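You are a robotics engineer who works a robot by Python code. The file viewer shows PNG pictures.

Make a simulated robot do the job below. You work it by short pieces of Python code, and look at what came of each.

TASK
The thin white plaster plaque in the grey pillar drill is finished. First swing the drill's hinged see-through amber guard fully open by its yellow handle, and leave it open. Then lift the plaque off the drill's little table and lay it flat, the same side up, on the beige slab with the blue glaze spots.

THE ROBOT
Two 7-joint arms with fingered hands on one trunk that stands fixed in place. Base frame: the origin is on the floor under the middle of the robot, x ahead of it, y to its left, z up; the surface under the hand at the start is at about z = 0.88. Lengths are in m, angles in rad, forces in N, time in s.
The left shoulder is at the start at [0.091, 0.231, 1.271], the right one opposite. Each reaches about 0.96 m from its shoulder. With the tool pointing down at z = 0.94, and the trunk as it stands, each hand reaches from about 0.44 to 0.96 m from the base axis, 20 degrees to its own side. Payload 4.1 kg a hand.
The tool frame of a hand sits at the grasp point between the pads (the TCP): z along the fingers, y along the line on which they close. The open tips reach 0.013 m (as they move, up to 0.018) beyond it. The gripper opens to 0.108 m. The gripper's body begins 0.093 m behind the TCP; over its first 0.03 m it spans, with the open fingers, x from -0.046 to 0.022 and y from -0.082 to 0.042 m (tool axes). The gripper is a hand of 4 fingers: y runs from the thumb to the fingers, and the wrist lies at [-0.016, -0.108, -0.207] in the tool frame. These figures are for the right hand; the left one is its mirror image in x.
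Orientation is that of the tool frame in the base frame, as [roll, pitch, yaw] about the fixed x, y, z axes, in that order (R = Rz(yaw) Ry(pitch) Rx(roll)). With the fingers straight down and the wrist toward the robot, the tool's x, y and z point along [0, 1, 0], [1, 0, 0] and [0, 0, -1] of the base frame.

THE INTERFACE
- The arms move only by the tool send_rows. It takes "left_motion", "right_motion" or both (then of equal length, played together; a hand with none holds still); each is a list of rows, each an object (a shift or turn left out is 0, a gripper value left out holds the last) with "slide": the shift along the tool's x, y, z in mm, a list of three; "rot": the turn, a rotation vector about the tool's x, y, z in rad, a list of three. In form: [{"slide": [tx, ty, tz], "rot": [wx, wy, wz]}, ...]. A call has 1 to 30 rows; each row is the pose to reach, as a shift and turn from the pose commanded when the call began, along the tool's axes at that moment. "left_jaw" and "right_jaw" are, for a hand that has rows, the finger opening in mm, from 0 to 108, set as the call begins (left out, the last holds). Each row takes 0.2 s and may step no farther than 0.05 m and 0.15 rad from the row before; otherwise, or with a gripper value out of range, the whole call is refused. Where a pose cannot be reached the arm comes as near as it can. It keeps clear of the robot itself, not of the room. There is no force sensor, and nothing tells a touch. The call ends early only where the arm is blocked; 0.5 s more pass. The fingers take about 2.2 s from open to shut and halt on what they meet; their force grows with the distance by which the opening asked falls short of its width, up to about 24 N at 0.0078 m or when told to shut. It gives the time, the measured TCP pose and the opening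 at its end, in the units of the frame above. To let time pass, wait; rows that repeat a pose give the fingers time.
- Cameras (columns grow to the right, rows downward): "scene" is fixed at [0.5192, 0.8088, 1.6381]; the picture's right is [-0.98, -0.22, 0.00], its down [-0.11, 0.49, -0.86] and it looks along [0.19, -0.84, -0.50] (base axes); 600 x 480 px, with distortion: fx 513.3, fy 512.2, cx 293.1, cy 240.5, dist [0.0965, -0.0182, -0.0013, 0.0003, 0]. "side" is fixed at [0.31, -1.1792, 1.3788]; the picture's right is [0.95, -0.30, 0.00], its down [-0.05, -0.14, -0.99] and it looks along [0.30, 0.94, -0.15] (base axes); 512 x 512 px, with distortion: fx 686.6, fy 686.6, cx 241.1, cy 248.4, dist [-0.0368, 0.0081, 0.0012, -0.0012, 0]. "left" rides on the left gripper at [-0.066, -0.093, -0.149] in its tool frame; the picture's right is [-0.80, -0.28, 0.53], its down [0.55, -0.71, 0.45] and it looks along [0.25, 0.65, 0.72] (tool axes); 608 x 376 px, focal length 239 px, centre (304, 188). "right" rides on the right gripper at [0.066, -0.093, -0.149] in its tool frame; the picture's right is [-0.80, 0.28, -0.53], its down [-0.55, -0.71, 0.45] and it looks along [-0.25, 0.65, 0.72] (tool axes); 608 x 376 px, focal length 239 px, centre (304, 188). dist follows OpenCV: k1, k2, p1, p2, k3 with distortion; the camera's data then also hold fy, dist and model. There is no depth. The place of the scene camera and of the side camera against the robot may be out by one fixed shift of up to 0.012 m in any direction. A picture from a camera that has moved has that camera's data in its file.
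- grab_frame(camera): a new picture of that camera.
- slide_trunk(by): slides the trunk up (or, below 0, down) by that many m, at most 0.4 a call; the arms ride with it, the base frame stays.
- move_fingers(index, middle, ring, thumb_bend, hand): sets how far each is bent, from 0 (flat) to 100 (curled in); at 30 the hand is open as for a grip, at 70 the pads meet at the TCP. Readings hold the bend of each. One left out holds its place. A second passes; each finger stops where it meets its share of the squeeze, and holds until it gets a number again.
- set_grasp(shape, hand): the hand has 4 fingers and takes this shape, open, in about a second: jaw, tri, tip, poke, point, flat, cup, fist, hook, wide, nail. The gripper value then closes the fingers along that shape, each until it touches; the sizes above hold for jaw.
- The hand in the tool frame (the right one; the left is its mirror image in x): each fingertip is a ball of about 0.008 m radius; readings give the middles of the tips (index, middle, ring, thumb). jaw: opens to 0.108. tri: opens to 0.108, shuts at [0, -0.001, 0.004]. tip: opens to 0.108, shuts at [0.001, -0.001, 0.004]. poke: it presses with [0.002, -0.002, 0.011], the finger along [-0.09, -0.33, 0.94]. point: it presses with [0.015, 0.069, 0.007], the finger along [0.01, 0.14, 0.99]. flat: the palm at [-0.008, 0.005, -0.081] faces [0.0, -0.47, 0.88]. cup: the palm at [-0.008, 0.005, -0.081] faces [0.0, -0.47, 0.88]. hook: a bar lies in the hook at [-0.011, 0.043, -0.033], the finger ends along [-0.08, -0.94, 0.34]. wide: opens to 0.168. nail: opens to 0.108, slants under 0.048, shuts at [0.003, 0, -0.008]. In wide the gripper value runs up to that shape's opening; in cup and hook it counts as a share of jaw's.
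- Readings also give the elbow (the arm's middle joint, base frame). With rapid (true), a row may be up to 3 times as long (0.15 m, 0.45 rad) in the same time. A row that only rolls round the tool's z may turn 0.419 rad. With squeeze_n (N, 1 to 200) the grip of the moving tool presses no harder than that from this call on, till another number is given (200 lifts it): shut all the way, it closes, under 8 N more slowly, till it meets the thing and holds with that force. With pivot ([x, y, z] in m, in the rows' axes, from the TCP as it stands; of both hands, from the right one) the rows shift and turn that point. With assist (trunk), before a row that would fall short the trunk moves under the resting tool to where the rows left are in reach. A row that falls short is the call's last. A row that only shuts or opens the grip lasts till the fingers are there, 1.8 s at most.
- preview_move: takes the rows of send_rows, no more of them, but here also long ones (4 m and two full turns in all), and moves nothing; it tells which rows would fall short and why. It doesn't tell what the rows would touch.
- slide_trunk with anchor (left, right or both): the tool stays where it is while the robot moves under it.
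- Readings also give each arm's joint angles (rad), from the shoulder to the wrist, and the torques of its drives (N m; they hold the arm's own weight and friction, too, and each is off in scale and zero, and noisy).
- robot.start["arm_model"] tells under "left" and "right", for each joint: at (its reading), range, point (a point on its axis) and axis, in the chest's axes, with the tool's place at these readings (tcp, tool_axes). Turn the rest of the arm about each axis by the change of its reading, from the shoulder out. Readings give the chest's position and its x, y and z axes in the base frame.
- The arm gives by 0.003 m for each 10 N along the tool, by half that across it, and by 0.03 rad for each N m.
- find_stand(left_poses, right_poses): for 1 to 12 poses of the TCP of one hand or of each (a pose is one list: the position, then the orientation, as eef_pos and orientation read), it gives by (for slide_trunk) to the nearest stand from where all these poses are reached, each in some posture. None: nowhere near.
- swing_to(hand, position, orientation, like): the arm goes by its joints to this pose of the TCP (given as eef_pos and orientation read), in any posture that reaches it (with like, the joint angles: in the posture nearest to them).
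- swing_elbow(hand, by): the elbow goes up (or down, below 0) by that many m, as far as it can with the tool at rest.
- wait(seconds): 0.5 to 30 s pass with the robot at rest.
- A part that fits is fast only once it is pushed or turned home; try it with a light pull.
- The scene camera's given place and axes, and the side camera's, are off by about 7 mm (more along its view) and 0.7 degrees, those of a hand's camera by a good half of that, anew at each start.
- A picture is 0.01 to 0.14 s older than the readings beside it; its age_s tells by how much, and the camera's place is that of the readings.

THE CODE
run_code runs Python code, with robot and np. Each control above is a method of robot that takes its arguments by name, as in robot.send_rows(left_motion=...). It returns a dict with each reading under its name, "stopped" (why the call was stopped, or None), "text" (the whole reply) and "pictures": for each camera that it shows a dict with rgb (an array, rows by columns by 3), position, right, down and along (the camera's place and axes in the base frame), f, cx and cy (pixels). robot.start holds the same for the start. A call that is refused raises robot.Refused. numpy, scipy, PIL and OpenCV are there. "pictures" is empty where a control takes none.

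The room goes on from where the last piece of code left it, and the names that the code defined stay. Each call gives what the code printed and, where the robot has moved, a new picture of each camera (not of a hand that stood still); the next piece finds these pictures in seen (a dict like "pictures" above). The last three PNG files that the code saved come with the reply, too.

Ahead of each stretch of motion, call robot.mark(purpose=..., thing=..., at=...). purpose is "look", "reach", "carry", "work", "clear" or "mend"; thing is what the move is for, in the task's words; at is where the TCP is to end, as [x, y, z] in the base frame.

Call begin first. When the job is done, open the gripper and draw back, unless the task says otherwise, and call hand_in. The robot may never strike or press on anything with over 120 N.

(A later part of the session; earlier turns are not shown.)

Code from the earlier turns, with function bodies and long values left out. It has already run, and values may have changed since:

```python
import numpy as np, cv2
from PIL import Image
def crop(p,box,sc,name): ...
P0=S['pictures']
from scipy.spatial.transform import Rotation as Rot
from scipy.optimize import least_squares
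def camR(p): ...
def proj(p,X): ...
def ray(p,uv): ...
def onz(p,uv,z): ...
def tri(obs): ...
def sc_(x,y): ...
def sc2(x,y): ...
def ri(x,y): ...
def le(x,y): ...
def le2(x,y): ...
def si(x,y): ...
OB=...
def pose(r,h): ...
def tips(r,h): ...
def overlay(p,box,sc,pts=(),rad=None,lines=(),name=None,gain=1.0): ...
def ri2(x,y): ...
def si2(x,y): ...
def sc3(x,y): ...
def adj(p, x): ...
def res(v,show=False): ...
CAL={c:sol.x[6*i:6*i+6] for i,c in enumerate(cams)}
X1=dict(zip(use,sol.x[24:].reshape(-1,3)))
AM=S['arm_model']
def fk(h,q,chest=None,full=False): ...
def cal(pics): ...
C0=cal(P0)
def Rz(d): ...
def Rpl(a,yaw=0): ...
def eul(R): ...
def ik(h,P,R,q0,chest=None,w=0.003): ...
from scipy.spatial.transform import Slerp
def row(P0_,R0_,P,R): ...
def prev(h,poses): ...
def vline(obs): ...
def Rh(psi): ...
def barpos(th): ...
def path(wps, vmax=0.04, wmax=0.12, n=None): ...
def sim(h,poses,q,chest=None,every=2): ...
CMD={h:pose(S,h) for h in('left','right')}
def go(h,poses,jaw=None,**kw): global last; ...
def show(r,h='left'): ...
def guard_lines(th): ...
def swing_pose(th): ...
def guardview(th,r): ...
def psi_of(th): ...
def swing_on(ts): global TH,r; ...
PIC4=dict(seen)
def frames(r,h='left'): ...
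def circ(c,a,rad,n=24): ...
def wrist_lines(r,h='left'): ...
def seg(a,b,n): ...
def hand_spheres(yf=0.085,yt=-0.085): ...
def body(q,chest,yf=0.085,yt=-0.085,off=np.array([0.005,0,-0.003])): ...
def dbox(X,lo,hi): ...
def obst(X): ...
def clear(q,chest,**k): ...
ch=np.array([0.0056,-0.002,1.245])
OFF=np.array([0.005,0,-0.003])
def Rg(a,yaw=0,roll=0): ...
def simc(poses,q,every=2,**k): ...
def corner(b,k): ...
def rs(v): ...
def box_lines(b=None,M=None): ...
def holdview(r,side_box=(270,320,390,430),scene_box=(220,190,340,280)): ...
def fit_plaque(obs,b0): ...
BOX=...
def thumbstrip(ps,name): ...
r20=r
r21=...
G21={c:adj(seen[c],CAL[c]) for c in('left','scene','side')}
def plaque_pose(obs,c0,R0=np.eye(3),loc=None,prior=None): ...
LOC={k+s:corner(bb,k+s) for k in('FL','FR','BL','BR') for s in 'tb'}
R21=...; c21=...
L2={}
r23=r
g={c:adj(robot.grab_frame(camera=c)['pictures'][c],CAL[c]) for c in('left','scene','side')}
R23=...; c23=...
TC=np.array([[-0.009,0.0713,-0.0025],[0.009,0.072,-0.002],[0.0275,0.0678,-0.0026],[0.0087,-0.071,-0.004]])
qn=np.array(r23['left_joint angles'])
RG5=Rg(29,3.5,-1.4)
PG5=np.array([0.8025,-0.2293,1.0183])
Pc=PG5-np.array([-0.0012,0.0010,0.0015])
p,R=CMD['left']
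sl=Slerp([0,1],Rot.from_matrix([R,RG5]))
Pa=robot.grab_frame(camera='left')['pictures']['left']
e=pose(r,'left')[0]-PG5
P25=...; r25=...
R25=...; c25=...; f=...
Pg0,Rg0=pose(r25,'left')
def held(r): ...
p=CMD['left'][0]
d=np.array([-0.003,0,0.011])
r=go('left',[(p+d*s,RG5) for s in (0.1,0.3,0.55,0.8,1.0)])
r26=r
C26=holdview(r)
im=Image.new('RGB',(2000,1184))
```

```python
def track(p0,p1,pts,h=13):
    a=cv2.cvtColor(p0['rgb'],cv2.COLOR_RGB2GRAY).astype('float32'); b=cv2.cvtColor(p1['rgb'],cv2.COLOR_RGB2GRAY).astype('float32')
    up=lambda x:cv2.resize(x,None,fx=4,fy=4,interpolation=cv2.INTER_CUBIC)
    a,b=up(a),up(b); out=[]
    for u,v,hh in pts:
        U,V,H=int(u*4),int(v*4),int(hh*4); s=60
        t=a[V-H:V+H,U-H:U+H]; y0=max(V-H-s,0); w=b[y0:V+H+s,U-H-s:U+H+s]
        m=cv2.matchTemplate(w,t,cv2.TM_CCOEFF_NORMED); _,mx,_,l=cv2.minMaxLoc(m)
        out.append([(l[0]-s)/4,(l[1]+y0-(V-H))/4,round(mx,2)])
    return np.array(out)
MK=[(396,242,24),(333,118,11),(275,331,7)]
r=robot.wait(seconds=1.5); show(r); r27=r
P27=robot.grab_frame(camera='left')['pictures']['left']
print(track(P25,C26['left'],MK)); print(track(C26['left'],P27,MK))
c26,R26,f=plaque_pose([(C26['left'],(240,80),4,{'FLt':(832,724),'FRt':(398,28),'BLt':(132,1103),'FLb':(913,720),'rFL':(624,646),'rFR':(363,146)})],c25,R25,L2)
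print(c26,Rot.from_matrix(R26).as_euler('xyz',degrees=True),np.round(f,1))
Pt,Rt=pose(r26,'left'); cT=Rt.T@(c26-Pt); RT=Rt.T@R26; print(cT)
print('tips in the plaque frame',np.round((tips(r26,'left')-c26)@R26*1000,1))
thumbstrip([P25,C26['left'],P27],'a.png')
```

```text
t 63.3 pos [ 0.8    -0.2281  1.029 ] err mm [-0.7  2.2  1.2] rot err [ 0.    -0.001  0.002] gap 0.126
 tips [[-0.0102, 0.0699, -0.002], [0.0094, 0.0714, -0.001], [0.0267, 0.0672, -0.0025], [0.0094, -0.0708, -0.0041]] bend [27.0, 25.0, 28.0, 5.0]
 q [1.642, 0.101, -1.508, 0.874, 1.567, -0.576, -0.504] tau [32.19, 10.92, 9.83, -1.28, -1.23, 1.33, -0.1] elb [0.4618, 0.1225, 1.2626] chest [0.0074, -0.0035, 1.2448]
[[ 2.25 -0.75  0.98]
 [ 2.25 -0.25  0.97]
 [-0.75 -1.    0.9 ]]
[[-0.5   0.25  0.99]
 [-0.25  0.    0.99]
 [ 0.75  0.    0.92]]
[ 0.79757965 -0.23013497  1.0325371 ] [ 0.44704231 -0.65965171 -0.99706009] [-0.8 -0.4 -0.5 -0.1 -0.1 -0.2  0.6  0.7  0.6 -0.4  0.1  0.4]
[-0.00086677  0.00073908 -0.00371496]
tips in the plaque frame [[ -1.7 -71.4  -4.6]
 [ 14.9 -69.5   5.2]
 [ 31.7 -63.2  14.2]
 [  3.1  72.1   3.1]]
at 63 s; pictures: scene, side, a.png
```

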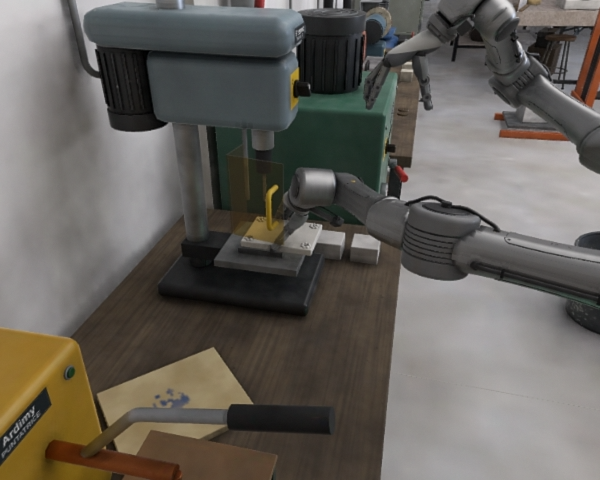

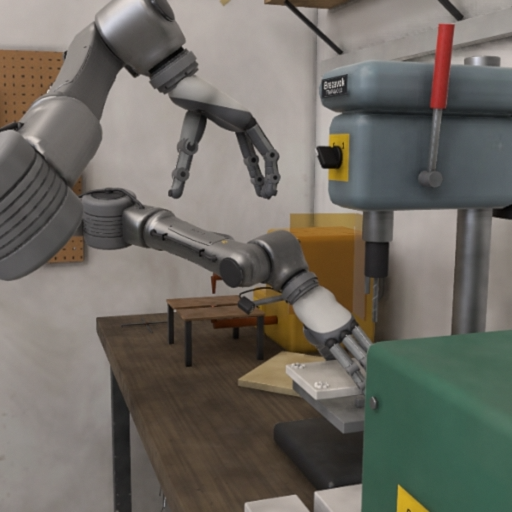

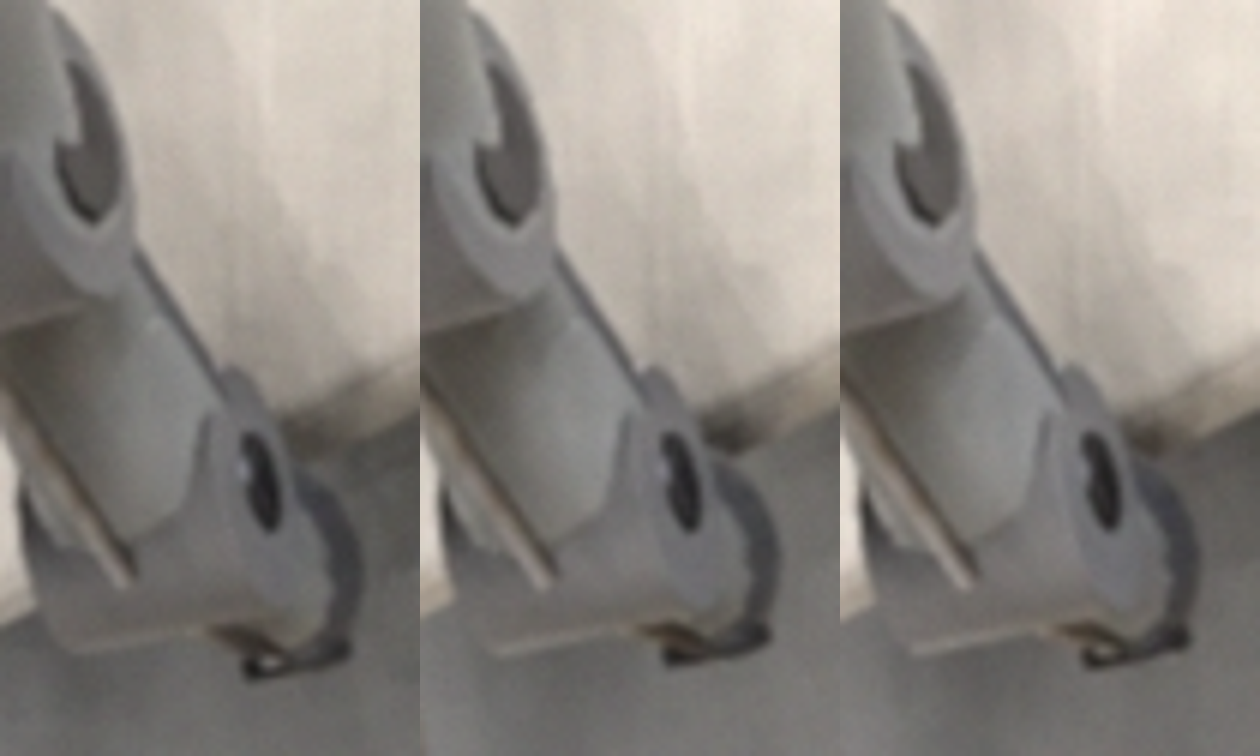

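```python
SL=np.mean([X1[k] for k in('slA','slB','slC','slD')],axis=0); u=X1['slB']-X1['slA']+X1['slC']-X1['slD']; SLyaw=np.degrees(np.arctan2(u[1],u[0])); print(SL,SLyaw)
def tool_for(c,yaw,roll=0,pitch=0):
    Rp=Rz(yaw)@Rot.from_euler('xy',[roll,pitch],degrees=True).as_matrix(); R=Rp@RT.T; return np.array(c)-R@cT,R
E=np.array([-0.001,0.001,0.0015])
def cmd_for(*a,**k):
    P,R=tool_for(*a,**k); return P-E,R
W=[CMD['left'],cmd_for((0.745,-0.228,1.039),0),cmd_for((0.692,-0.18,1.040),4),cmd_for((0.682,-0.06,1.028),15),cmd_for((0.735,0.07,0.98),32),cmd_for((0.835,0.158,0.948),43),cmd_for((SL[0]-0.002,SL[1]-0.002,SL[2]+0.0067+0.022),SLyaw,-1.5)]
K1=path(W,0.0245,0.07); print(len(K1))
q=np.array(r27['left_joint angles'])
gp=np.array([[x,y,-0.012] for x in np.linspace(-0.084,0.084,9) for y in np.linspace(-0.075,0.075,9)])
for i,(P,R) in enumerate(K1):
    q,e=ik('left',P+E-OFF,R,q,ch); c=clear(q,ch,yf=0.074,yt=-0.074)
    Xp=P+E+R@cT+gp@(R@RT).T; o=obst(Xp); rail=dbox(Xp,(0.785,-0.285,1.0),(0.895,-0.177,1.016)).min()
    if i%2==0 or i==len(K1)-1: print(i,np.round(P,3),round(e,4),np.round(q,2),{k:c[k][0] for k in('guard','head','bit','welder','rhand')},'plaque',{k:int(o[k].min()*1000) for k in('table','guard','welder')},int(rail*1000))
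print(prev('left',K1[:30])['text'])
```

```text
[0.89318813 0.1945898  0.89679345] 45.230952417956686
27
0 [ 0.791 -0.23   1.029] 0.0 [ 1.65  0.13 -1.53  0.95  1.53 -0.57 -0.42] {'guard': 21, 'head': 56, 'bit': 40, 'welder': 246, 'rhand': 101} plaque {'table': 21, 'guard': 75, 'welder': 489} 5
2 [ 0.749 -0.228  1.035] 0.0 [ 1.65  0.24 -1.57  1.23  1.25 -0.57 -0.06] {'guard': 51, 'head': 88, 'bit': 78, 'welder': 208, 'rhand': 106} plaque {'table': 26, 'guard': 75, 'welder': 488} 10
4 [ 0.709 -0.203  1.035] 0.0 [ 1.6   0.35 -1.55  1.48  1.   -0.66  0.2 ] {'guard': 80, 'head': 133, 'bit': 105, 'welder': 163, 'rhand': 108} plaque {'table': 27, 'guard': 81, 'welder': 461} 11
6 [ 0.692 -0.16   1.035] 0.0 [ 1.55  0.46 -1.53  1.65  0.87 -0.74  0.33] {'guard': 79, 'head': 163, 'bit': 113, 'welder': 121, 'rhand': 138} plaque {'table': 27, 'guard': 70, 'welder': 412} 12
8 [ 0.687 -0.112  1.031] 0.0 [ 1.51  0.56 -1.52  1.77  0.79 -0.8   0.42] {'guard': 77, 'head': 177, 'bit': 125, 'welder': 87, 'rhand': 175} plaque {'table': 23, 'guard': 74, 'welder': 360} 10
10 [ 0.685 -0.065  1.024] 0.0 [ 1.46  0.65 -1.52  1.85  0.72 -0.85  0.49] {'guard': 48, 'head': 193, 'bit': 151, 'welder': 64, 'rhand': 213} plaque {'table': 17, 'guard': 81, 'welder': 307} 59
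12 [ 0.692 -0.019  1.013] 0.0 [ 1.41  0.72 -1.51  1.89  0.66 -0.89  0.55] {'guard': 31, 'head': 218, 'bit': 184, 'welder': 55, 'rhand': 249} plaque {'table': 48, 'guard': 92, 'welder': 255} 105
14 [0.709 0.022 0.996] 0.0 [ 1.36  0.76 -1.51  1.88  0.62 -0.9   0.59] {'guard': 54, 'head': 247, 'bit': 216, 'welder': 55, 'rhand': 283} plaque {'table': 77, 'guard': 112, 'welder': 209} 138
16 [0.731 0.061 0.98 ] 0.0 [ 1.32  0.79 -1.51  1.82  0.59 -0.89  0.61] {'guard': 87, 'head': 279, 'bit': 248, 'welder': 50, 'rhand': 315} plaque {'table': 83, 'guard': 135, 'welder': 167} 160
18 [0.759 0.097 0.967] 0.0 [ 1.3   0.8  -1.51  1.73  0.59 -0.87  0.61] {'guard': 114, 'head': 298, 'bit': 277, 'welder': 45, 'rhand': 344} plaque {'table': 106, 'guard': 152, 'welder': 128} 176
20 [0.794 0.128 0.956] 0.0 [ 1.29  0.79 -1.52  1.6   0.62 -0.82  0.59] {'guard': 139, 'head': 309, 'bit': 304, 'welder': 40, 'rhand': 370} plaque {'table': 132, 'guard': 173, 'welder': 96} 199
22 [0.832 0.156 0.945] 0.0 [ 1.29  0.75 -1.52  1.44  0.67 -0.75  0.54] {'guard': 170, 'head': 327, 'bit': 328, 'welder': 36, 'rhand': 401} plaque {'table': 157, 'guard': 201, 'welder': 68} 227
24 [0.87  0.181 0.931] 0.0 [ 1.28  0.7  -1.53  1.25  0.73 -0.65  0.47] {'guard': 193, 'head': 355, 'bit': 356, 'welder': 36, 'rhand': 433} plaque {'table': 181, 'guard': 231, 'welder': 46} 255
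26 [0.893 0.194 0.921] 0.0 [ 1.28  0.65 -1.55  1.11  0.79 -0.57  0.41] {'guard': 198, 'head': 373, 'bit': 373, 'welder': 41, 'rhand': 447} plaque {'table': 194, 'guard': 250, 'welder': 46} 270
every row is in reach
left fingertips at the last pose, as now bent (base frame): [[0.939, 0.142, 0.923], [0.951, 0.155, 0.932], [0.957, 0.169, 0.941], [0.841, 0.245, 0.926]]
at 63 s; pictures: scene, side
```

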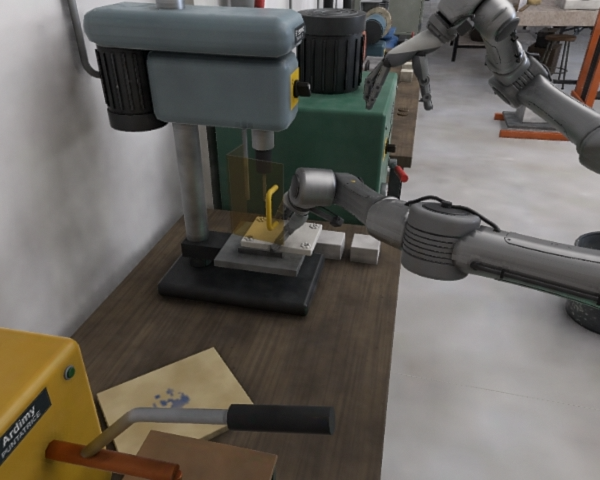

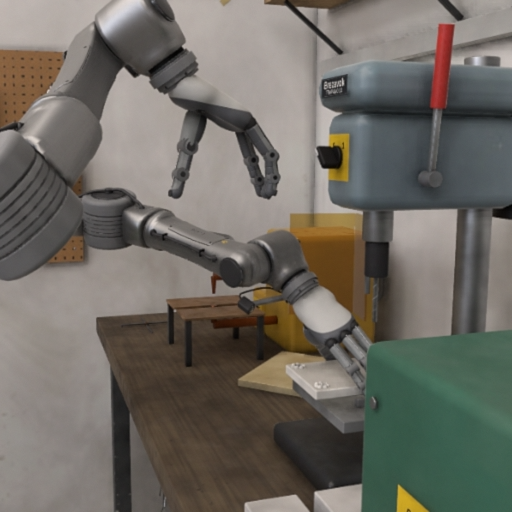

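```python
LEV=np.array(seg((0.569,0.448,1.2206),(0.79,0.448,1.168),30)+seg((0.79,0.448,1.168),(0.87,0.448,1.07),10))
def cyl_d(X,c0,c1,rad):
    L=np.linalg.norm(c1-c0);a=(c1-c0)/L; t=(X-c0)@a; rr=np.linalg.norm(X-c0-np.outer(t,a),axis=1)
    return np.hypot(np.maximum(rr-rad,0),np.maximum(np.maximum(-t,t-L),0))
def lever_clear(q):
    P,R,p,a=fk('left',q,ch,True)
    a5=a[4]*np.sign(a[4]@(p[5]-p[4]))
    d=[cyl_d(LEV,p[3]-0.068*a[3],p[3]+0.068*a[3],0.06).min(),cyl_d(LEV,p[4]-0.1*a5,p[4]+0.03*a5,0.058).min(),cyl_d(LEV,p[4],p[5]+0.068*a[5],0.045).min()]
    return np.round((np.array(d)-0.015)*1000),p[3]
W=[CMD['left'],cmd_for((0.745,-0.228,1.040),0),cmd_for((0.688,-0.18,1.041),4),cmd_for((0.674,-0.06,1.028),15),cmd_for((0.725,0.062,0.98),32),cmd_for((0.83,0.152,0.948),43),cmd_for((SL[0]-0.002,SL[1]-0.002,SL[2]+0.0067+0.022),SLyaw,-1.5)]
K1=path(W,0.0245,0.07); print(len(K1))
rg=np.array(AM['left']['range'])
for i in (10,14,17,20,22,24,len(K1)-1):
    P,R=K1[i]; out=[]; q=np.array([1.3,0.75,-1.5,1.6,0.65,-0.8,0.55])
    for q3 in (-0.6,-0.9,-1.2,-1.5,-1.8,-2.1):
        def f(x):
            p,r_=fk('left',x,ch); return np.r_[p-(P+E-OFF),0.3*Rot.from_matrix(r_@R.T).as_rotvec(),0.1*(x[2]-q3)]
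        s=least_squares(f,q,bounds=(rg[:,0],rg[:,1])); c,el=lever_clear(s.x); out.append((q3,int(c.min()),np.round(el,2).tolist()))
    print(i,out)
```

```text
27
10 [(-0.6, 281, [0.38, 0.22, 1.01]), (-0.9, 152, [0.42, 0.3, 1.08]), (-1.2, 75, [0.45, 0.34, 1.17]), (-1.5, 73, [0.46, 0.34, 1.25]), (-1.8, 91, [0.46, 0.32, 1.33]), (-2.1, 169, [0.45, 0.29, 1.39])]
14 [(-0.6, 254, [0.37, 0.28, 0.99]), (-0.9, 146, [0.4, 0.35, 1.07]), (-1.2, 66, [0.43, 0.39, 1.15]), (-1.5, 46, [0.44, 0.39, 1.23]), (-1.8, 63, [0.45, 0.38, 1.3]), (-2.1, 112, [0.45, 0.34, 1.37])]
17 [(-0.6, 231, [0.37, 0.31, 1.0]), (-0.9, 142, [0.4, 0.37, 1.07]), (-1.2, 72, [0.42, 0.4, 1.14]), (-1.5, 40, [0.43, 0.41, 1.22]), (-1.8, 49, [0.44, 0.39, 1.28]), (-2.1, 88, [0.45, 0.36, 1.34])]
20 [(-0.6, 203, [0.38, 0.32, 1.02]), (-0.9, 129, [0.4, 0.37, 1.08]), (-1.2, 70, [0.42, 0.4, 1.15]), (-1.5, 40, [0.43, 0.4, 1.21]), (-1.8, 41, [0.44, 0.39, 1.27]), (-2.1, 72, [0.45, 0.36, 1.32])]
22 [(-0.6, 186, [0.4, 0.32, 1.04]), (-0.9, 121, [0.41, 0.36, 1.09]), (-1.2, 69, [0.42, 0.39, 1.15]), (-1.5, 40, [0.44, 0.39, 1.2]), (-1.8, 36, [0.45, 0.38, 1.26]), (-2.1, 61, [0.45, 0.36, 1.3])]
24 [(-0.6, 171, [0.41, 0.31, 1.06]), (-0.9, 116, [0.42, 0.35, 1.1]), (-1.2, 71, [0.43, 0.37, 1.14]), (-1.5, 44, [0.44, 0.38, 1.19]), (-1.8, 36, [0.45, 0.37, 1.24]), (-2.1, 54, [0.46, 0.35, 1.28])]
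26 [(-0.6, 164, [0.42, 0.3, 1.07]), (-0.9, 115, [0.43, 0.34, 1.1]), (-1.2, 75, [0.44, 0.36, 1.14]), (-1.5, 51, [0.45, 0.36, 1.18]), (-1.8, 42, [0.46, 0.35, 1.22]), (-2.1, 55, [0.46, 0.33, 1.26])]
at 63 s; pictures: none, as the robot has not moved
```

```python
robot.mark(purpose='carry',thing='the white plaster plaque, to the beige slab',at=K1[-1][0].tolist())
r=go('left',K1); r28=r
G28={c:adj(robot.grab_frame(camera=c)['pictures'][c],CAL[c]) for c in('left','scene','side')}
print(track(P27,G28['left'],MK))
SLL=[[X1[k] for k in('slA','slB','slC','slD','slA')]]
def held_lines(r):
    P,R=pose(r,'left'); return [[P+R@(cT+RT@LOC[k+s]) for k in('FL','FR','BR','BL','FL')] for s in 'tb']
T1=tips(r,'left')
overlay(G28['left'],(200,0,608,376),3,T1,0.0075,held_lines(r)+SLL,name='a.png',gain=1.3)
overlay(G28['side'],(225,320,385,410),9,T1,0.0075,held_lines(r)+SLL,name='b.png',gain=1.2)
overlay(G28['scene'],(80,320,280,480),6,T1,0.0075,held_lines(r)+SLL,name='c.png',gain=1.4)
```

```text
t 69.2 pos [0.89   0.1956 0.9256] err mm [-3.4  1.7  4.5] rot err [-0.     0.003 -0.002] gap 0.1256
 tips [[-0.0088, 0.0703, -0.0017], [0.0094, 0.0714, -0.001], [0.0287, 0.0663, -0.0026], [0.0092, -0.0717, -0.0027]] bend [27.0, 26.0, 28.0, 5.0]
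 q [1.321, 0.658, -1.635, 1.121, 0.796, -0.531, 0.475] tau [33.19, 10.33, 11.27, -1.35, -1.21, 0.54, -0.16] elb [0.4501, 0.3636, 1.21] chest [0.0059, -0.0008, 1.2503]
[[4.25 1.5  0.92]
 [2.25 1.75 0.88]
 [0.   2.   0.65]]
at 69 s; pictures: scene, left, side, a.png, b.png, c.png
```

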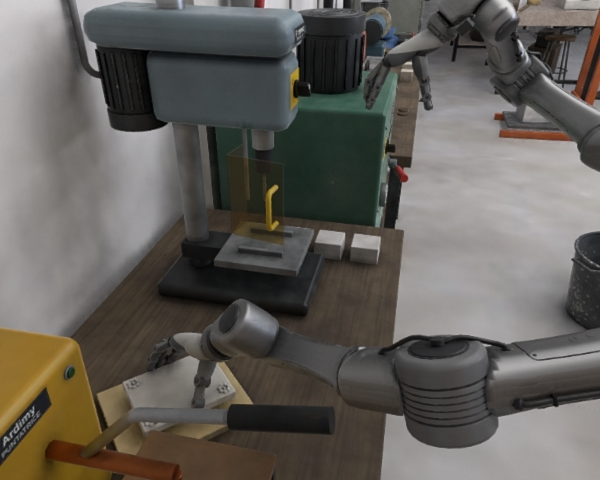

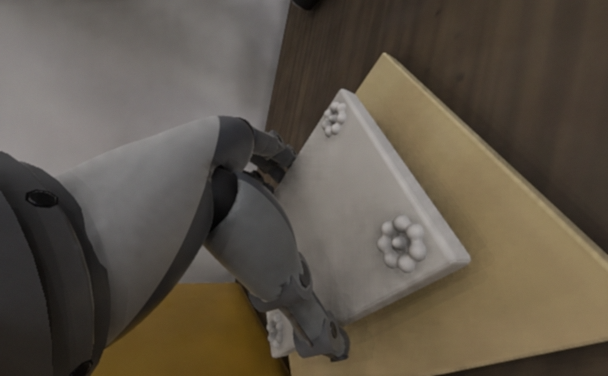

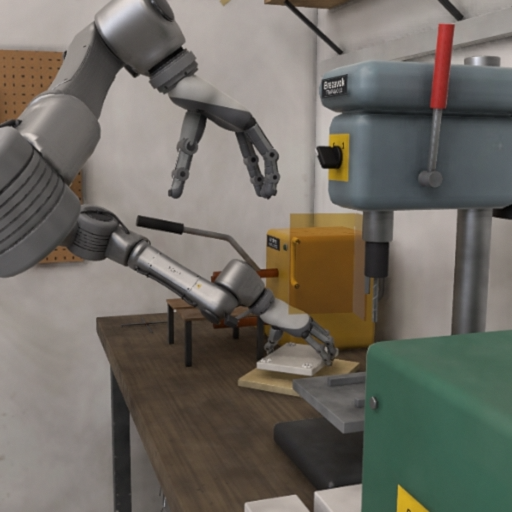

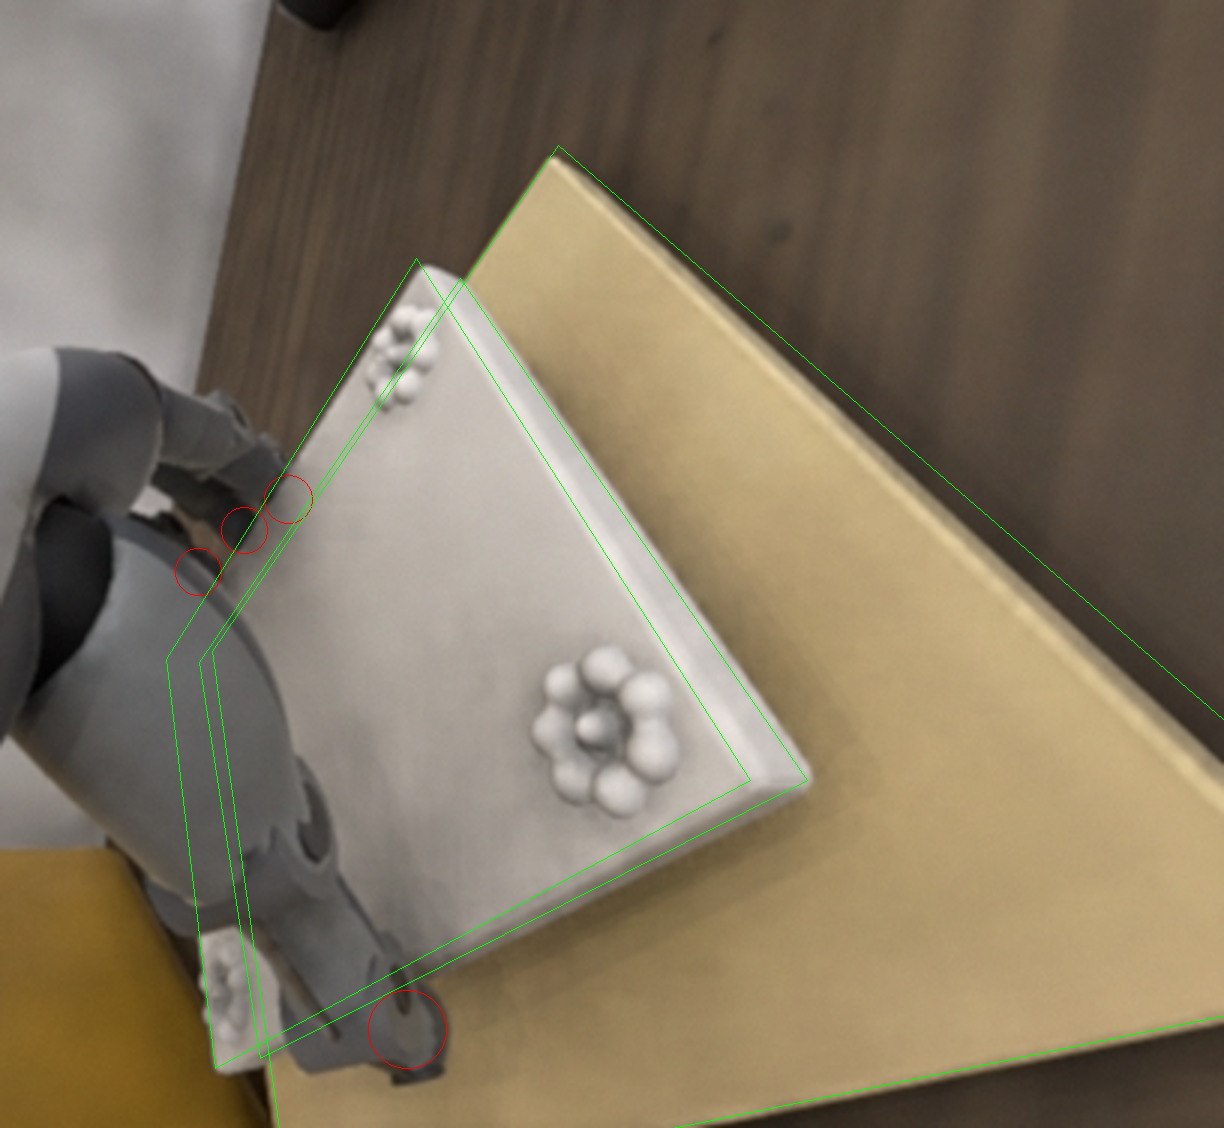

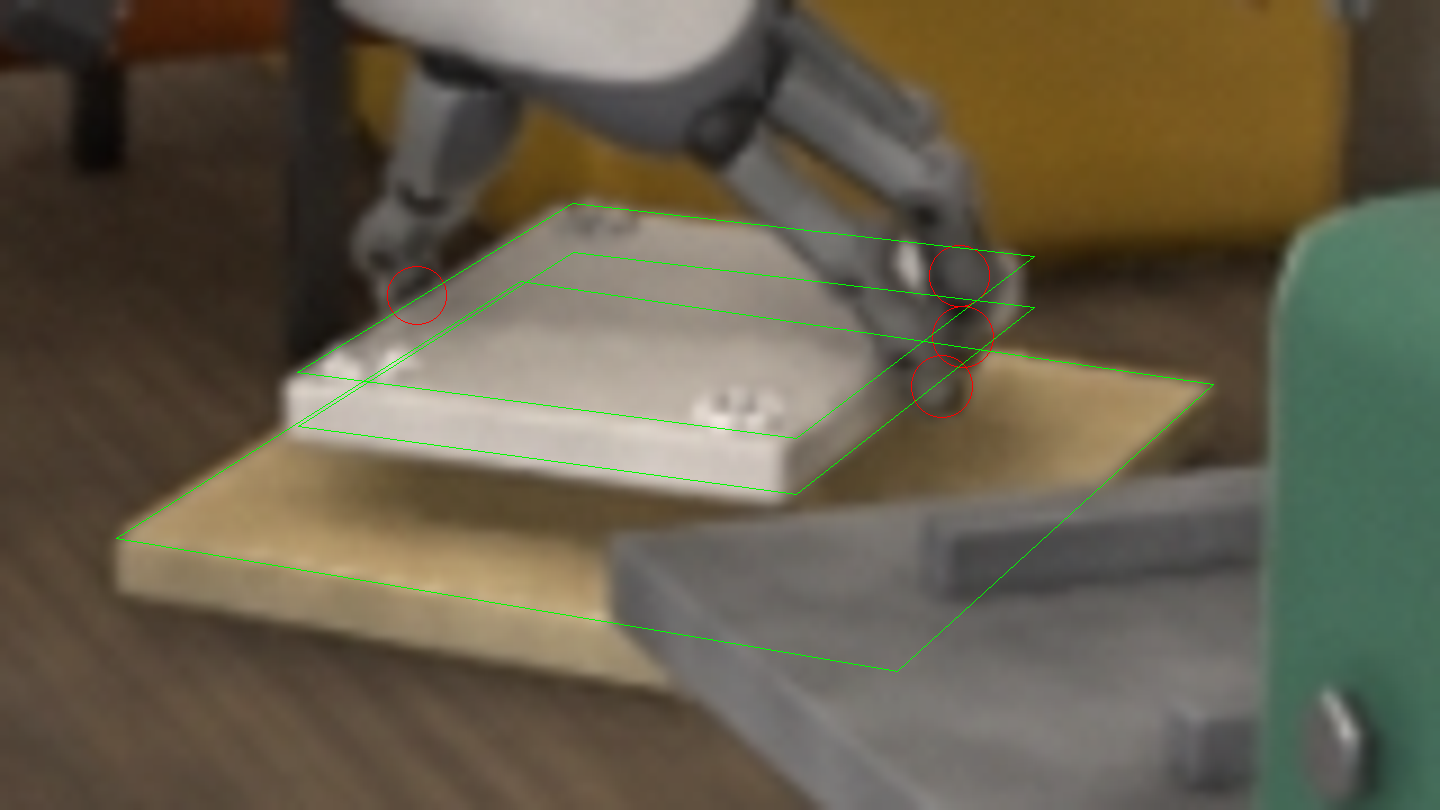

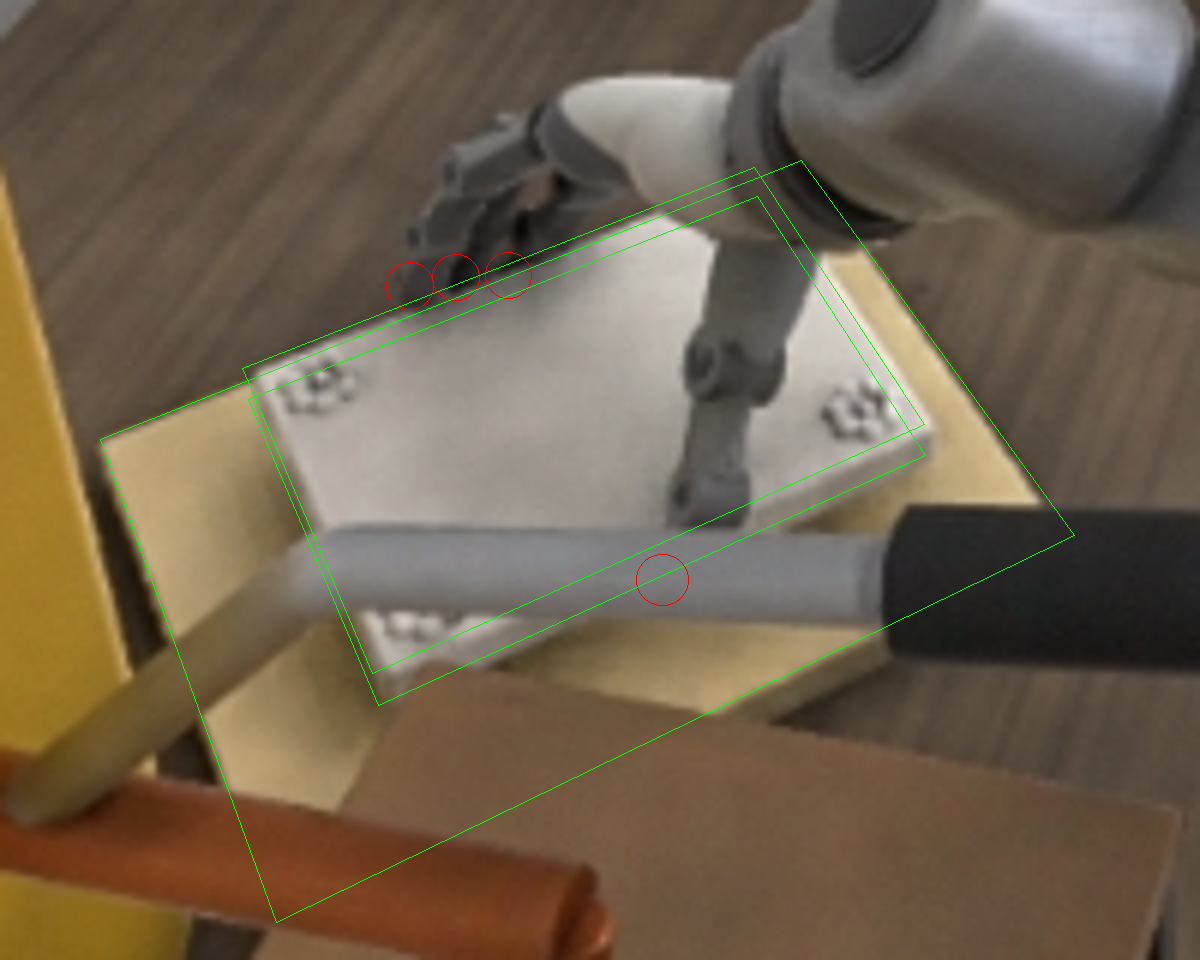

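```python
c28,R28,f=plaque_pose([(G28['left'],(200,0),3,{'FLt':(755,788),'FRt':(427,266),'BLt':(220,1071),'FLb':(812,784),'rFL':(598,730),'rFR':(401,354)})],np.array([0.888,0.193,0.929]),Rz(45),L2)
print(c28,Rot.from_matrix(R28).as_euler('xyz',degrees=True),np.round(f,1))
Pt,Rt=pose(r28,'left'); cT=Rt.T@(c28-Pt); RT=Rt.T@R28
tp=(tips(r28,'left')-c28)@R28; print('tips in plaque frame',np.round(tp*1000,1))
print('slab A',tri([(C0[c],uv) for c,uv in OB['slA']]+[(G28['left'],(200+553/3,158/3))]*2))
# slab top from its edges in the near view: widths must be 0.198 x 0.239
for z in (0.894,0.897,0.900):
    A_=onz(G28['left'],(200+553/3,158/3),z); e1=onz(G28['left'],(200+1224/3,790/3),z); e2=[onz(G28['left'],(200+x/3,y/3),z) for x,y in((1224,1021),(700,1127))]; e3=onz(G28['left'],(200+277/3,1120/3),z)
    Rs=Rz(SLyaw); print(z,[np.round((x-SL)@Rs*1000,1)[:2].tolist() for x in (A_,e1,*e2,e3)])
```

```text
[0.88918527 0.19405321 0.9269241 ] [-0.96953179 -0.63112238 45.05519161] [-0.9 -0.5 -0.5  0.1 -0.2 -0.5  1.   1.1  0.6 -0.8 -0.2  0.5]
tips in plaque frame [[ -1.2 -70.3  -1.4]
 [ 15.3 -69.8   6.5]
 [ 31.1 -63.   16.7]
 [  2.7  72.8   2.8]]
slab A (array([0.88134368, 0.04139414, 0.89604821]), [[-0.7, 0.1], [-1.1, 0.1], [0.0, 0.5], [1.1, -2.2], [1.1, -2.2]])
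0.894 [[-115.3, -101.9], [-115.1, 80.4], [-99.6, 99.7], [-28.0, 99.6], [125.9, 77.7]]
0.897 [[-115.6, -97.5], [-115.5, 80.6], [-100.3, 99.5], [-30.4, 99.4], [120.1, 78.0]]
0.9 [[-116.0, -93.1], [-115.9, 80.9], [-101.0, 99.3], [-32.7, 99.2], [114.2, 78.3]]
at 69 s; pictures: none, as the robot has not moved
```

```python
p,R=CMD['left']; d=np.array([0.0045,0.002,-0.0242])
Rf=Rot.from_rotvec(Rz(45)@np.array([0,np.radians(0.6),0])).as_matrix()@R; sl=Slerp([0,1],Rot.from_matrix([R,Rf]))
robot.mark(purpose='carry',thing='the white plaster plaque, onto the beige slab',at=(p+d).tolist())
r=go('left',[(p+d*np.array([min(1,s*1.4),min(1,s*1.4),s]),sl(min(1,s*1.4)).as_matrix()) for s in (0.15,0.4,0.62,0.78,0.88,0.95,1.0)]); r29=r
G29={c:adj(robot.grab_frame(camera=c)['pictures'][c],CAL[c]) for c in('left','scene','side')}
print(track(G28['left'],G29['left'],[(400,243,24),(335,120,11),(275,333,7)]))
P,Rm=pose(r,'left'); print('plaque',P+Rm@cT,Rot.from_matrix(Rm@RT).as_euler('xyz',degrees=True),np.round(tips(r,'left'),4))
T1=tips(r,'left')
overlay(G29['left'],(200,0,608,376),3,name='a.png',gain=1.3)
overlay(G29['side'],(225,320,385,410),9,name='b.png',gain=1.3)
```

```text
t 71.1 pos [0.8956 0.1975 0.9041] err mm [-2.3  1.6  7.2] rot err [ 0.01   0.007 -0.003] gap 0.1255
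 tips [[-0.0088, 0.0703, -0.0017], [0.0098, 0.0715, -0.0006], [0.0272, 0.066, -0.0023], [0.0084, -0.0723, -0.0035]] bend [27.0, 26.0, 28.0, 5.0]
 q [1.306, 0.606, -1.669, 1.023, 0.836, -0.478, 0.449] tau [27.34, 8.43, 7.73, -0.5, -0.07, 0.32, 0.25] elb [0.4531, 0.3477, 1.1968] chest [0.0049, -0.0009, 1.2517]
[[-2.75  0.5   0.98]
 [-0.5   0.25  0.94]
 [-1.5  -0.5   0.88]]
plaque [0.89479982 0.19594986 0.90542904] [-0.39672041 -0.28155979 45.03013387] [[0.9437 0.1455 0.9045]
 [0.9553 0.1578 0.9123]
 [0.9602 0.1728 0.9217]
 [0.844  0.2488 0.908 ]]
at 71 s; pictures: scene, left, side, a.png, b.png
```

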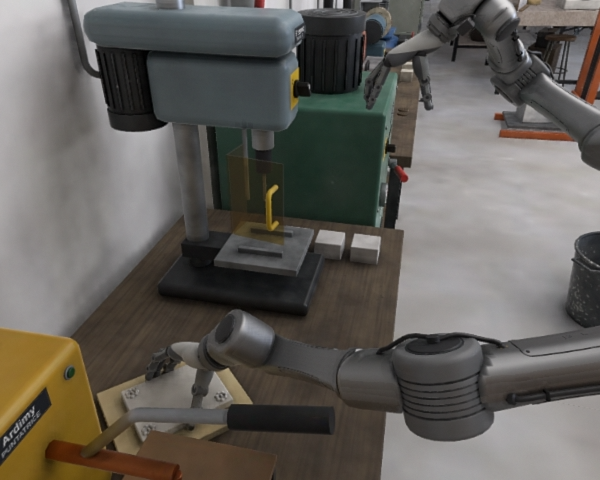

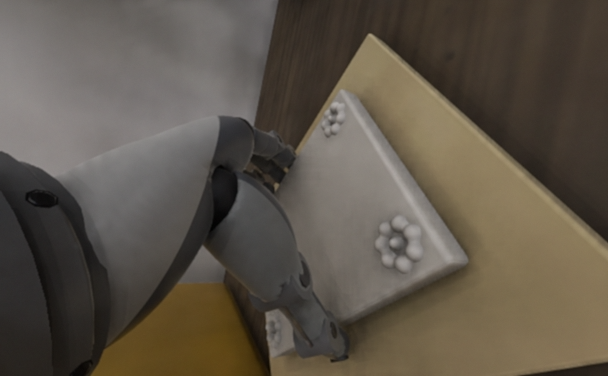

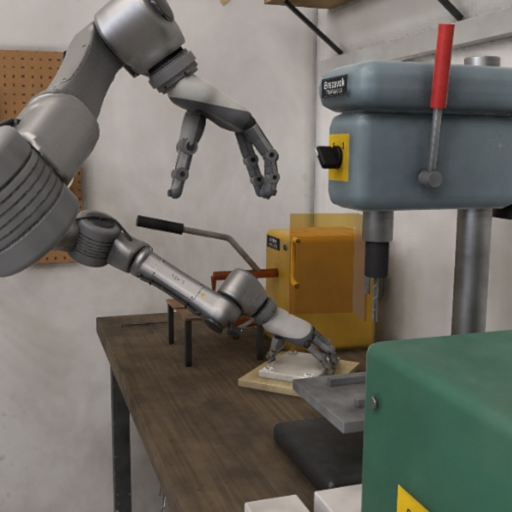

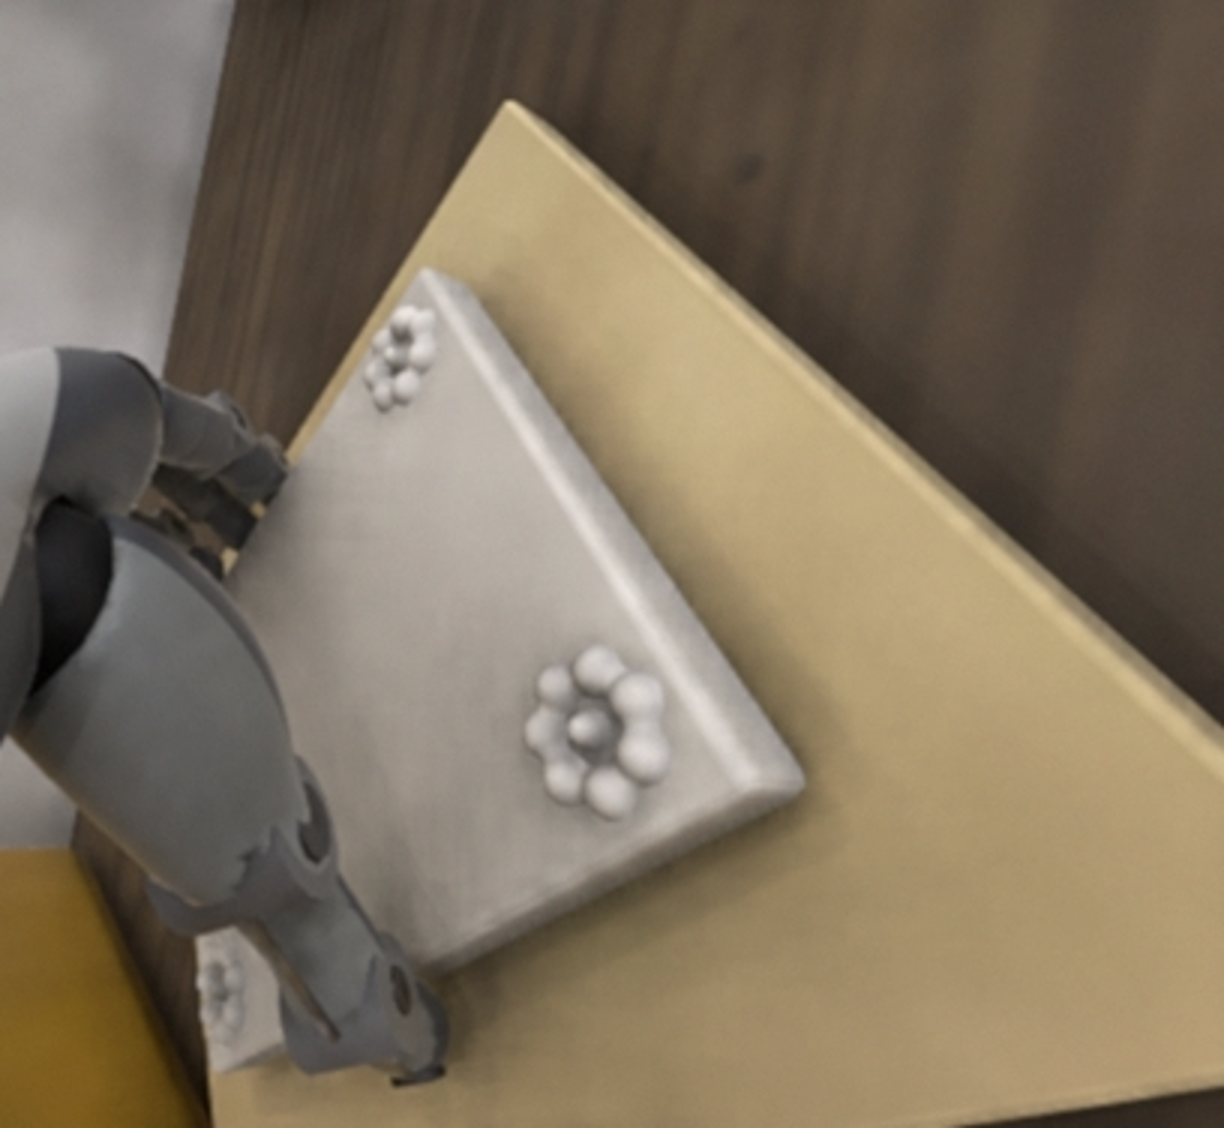

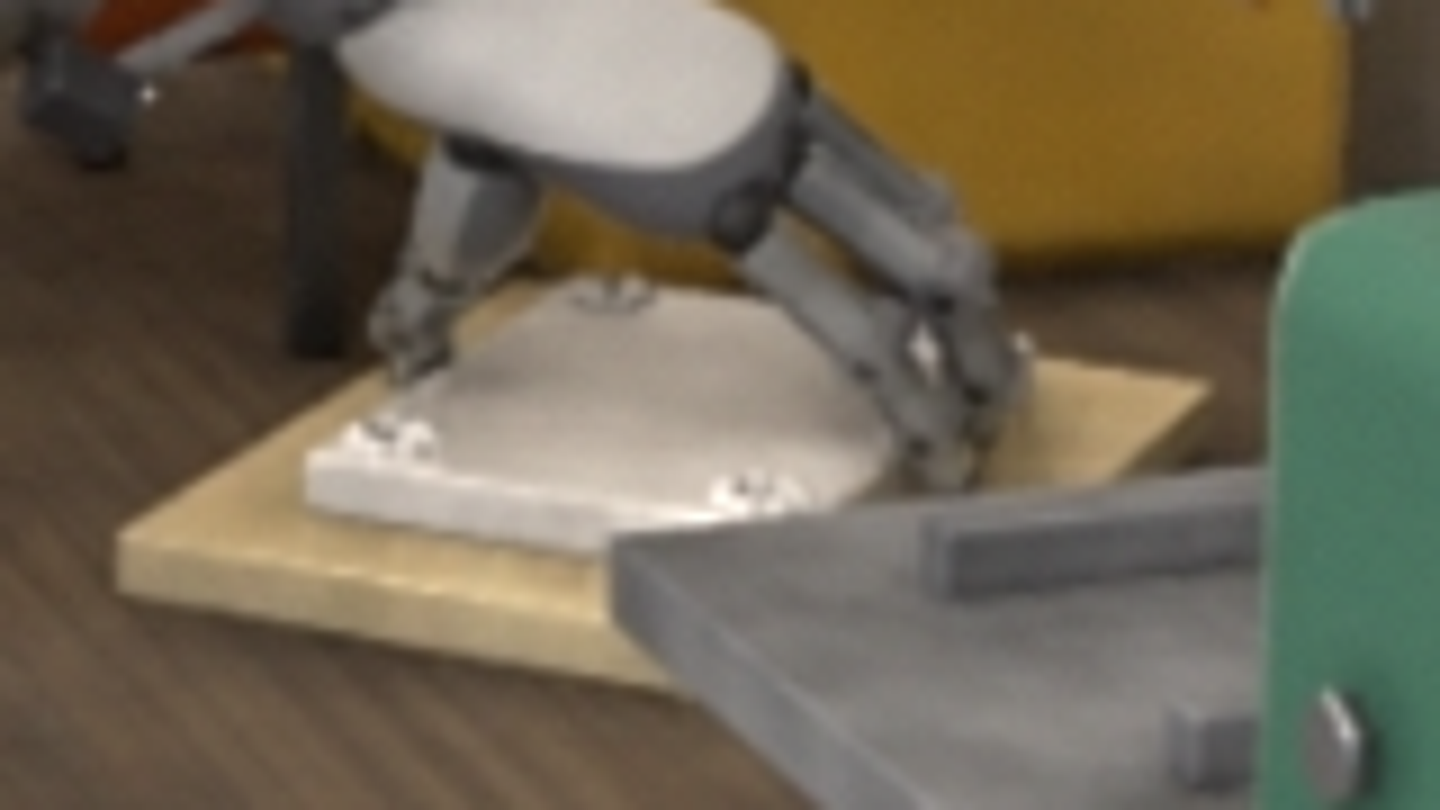

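```python
p,R=CMD['left']; Pend=np.array([0.785,0.14,1.04])
Z=path([(p,R),(p+[-0.006,-0.006,0.03],R),(p+[-0.045,-0.03,0.085],R),(Pend,R)],0.028,0.1)
q=simc(Z,np.array(r['left_joint angles']),yf=0.085,yt=-0.085)
robot.mark(purpose='clear',thing='the white plaster plaque',at=Pend.tolist())
r=go('left',[(p,R)],jaw=152)
if r['left_finger_gap']<0.142:
    r=robot.wait(seconds=0.5); show(r)
assert r['left_finger_gap']>0.140
r=go('left',Z); r30=r
```

```text
0 [0.897 0.194 0.907] e 0.0 [ 1.32  0.62 -1.66  1.05  0.83 -0.49  0.46] {'guard': 205, 'head': 378, 'bit': 378, 'table': 234, 'bench': 18, 'welder': 46, 'rhand': 459}
2 [0.88  0.181 0.95 ] e 0.0 [ 1.37  0.7  -1.64  1.22  0.81 -0.59  0.52] {'guard': 187, 'head': 348, 'bit': 353, 'table': 226, 'bench': 61, 'welder': 36, 'rhand': 427}
4 [0.848 0.163 0.988] e 0.0 [ 1.41  0.77 -1.62  1.43  0.76 -0.71  0.6 ] {'guard': 159, 'head': 318, 'bit': 327, 'table': 216, 'bench': 99, 'welder': 32, 'rhand': 394}
6 [0.81  0.148 1.022] e 0.0 [ 1.45  0.84 -1.6   1.62  0.73 -0.83  0.68] {'guard': 124, 'head': 299, 'bit': 304, 'table': 209, 'bench': 133, 'welder': 34, 'rhand': 364}
8 [0.785 0.14  1.04 ] e 0.0 [ 1.47  0.88 -1.59  1.73  0.73 -0.89  0.72] {'guard': 110, 'head': 290, 'bit': 293, 'table': 204, 'bench': 151, 'welder': 37, 'rhand': 348}
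t 72.7 pos [0.8958 0.1987 0.9005] err mm [-2.1  2.8  3.6] rot err [-0.001 -0.     0.004] gap 0.1524
 tips [[-0.0094, 0.0835, -0.0117], [0.0094, 0.0846, -0.0107], [0.0272, 0.0838, -0.0151], [0.0094, -0.0841, -0.013]] bend [18.0, 19.0, 16.0, 0.0]
 q [1.293, 0.606, -1.658, 1.021, 0.806, -0.473, 0.469] tau [30.2, 8.88, 8.96, -0.87, -0.72, 0.37, -0.07] elb [0.4485, 0.3474, 1.1923] chest [0.0052, -0.0006, 1.2516]
t 75.7 pos [0.7824 0.1383 1.0397] err mm [-2.6 -1.7 -0.3] rot err [-0.002 -0.001  0.004] gap 0.1511
 tips [[-0.0094, 0.0835, -0.0117], [0.0094, 0.0846, -0.0107], [0.0272, 0.0838, -0.0151], [0.01, -0.0836, -0.0112]] bend [18.0, 19.0, 16.0, 0.0]
 q [1.452, 0.88, -1.569, 1.73, 0.707, -0.908, 0.724] tau [26.65, 8.53, 10.82, -0.27, -1.35, 0.04, 0.03] elb [0.4289, 0.4211, 1.283] chest [0.0054, -0.001, 1.2489]
at 76 s; pictures: scene, left, side
```

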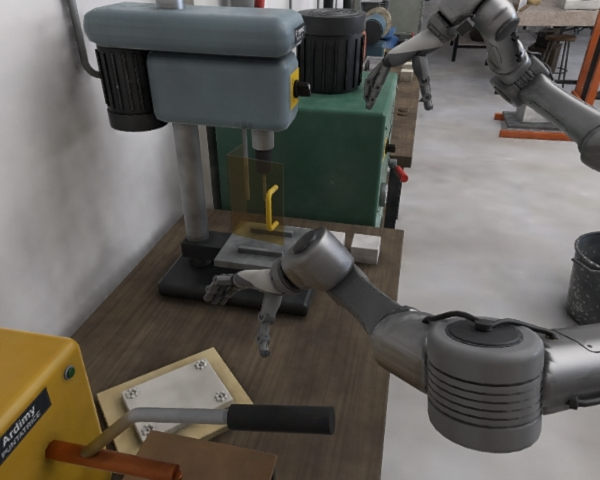

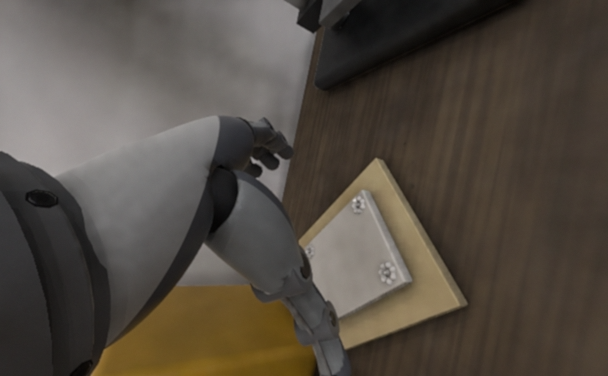

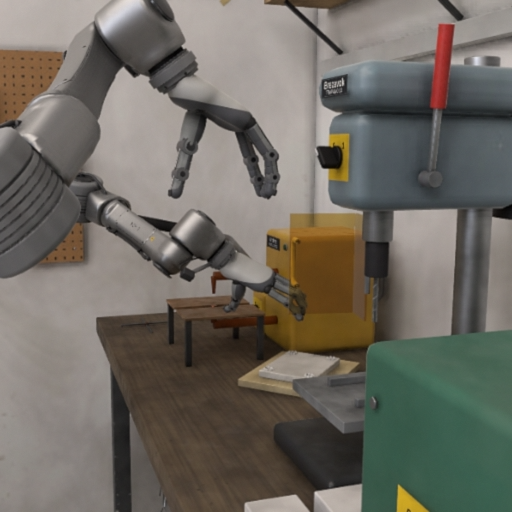

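```python
F={c:adj(robot.grab_frame(camera=c)['pictures'][c],CAL[c]) for c in('left','scene','side','right')}
bf=np.array([0.8948,0.196,BOX[2],BOX[3],0.8968+0.0134,0.0134,45.0])
a=overlay(F['scene'],(80,100,400,460),3,(),None,guard_lines(100)+box_lines(bf)[:1]+SLL,gain=1.5)
b=overlay(cal(PIC4)['scene'],(210,130,310,250),5,(),None,guard_lines(100),gain=1.7); c=overlay(F['scene'],(210,130,310,250),5,(),None,guard_lines(100),gain=1.7)
im=Image.new('RGB',(1460,1200)); im.paste(a,(0,0)); im.paste(b,(960,0)); im.paste(c,(960,600)); im.save('a.png')
overlay(F['side'],(225,200,400,410),6,(),None,guard_lines(100)+box_lines(bf),name='b.png',gain=1.2)
im=Image.new('RGB',(1216,752)); im.paste(Image.fromarray(P0['right']['rgb']),(0,0)); im.paste(Image.fromarray(F['right']['rgb']),(608,0)); im.paste(overlay(F['right'],(0,0,160,125),3),(0,376)); im.paste(overlay(F['left'],(290,150,480,340),2),(608,372)); im.save('c.png')
```

```text
at 76 s; pictures: a.png, b.png, c.png
```

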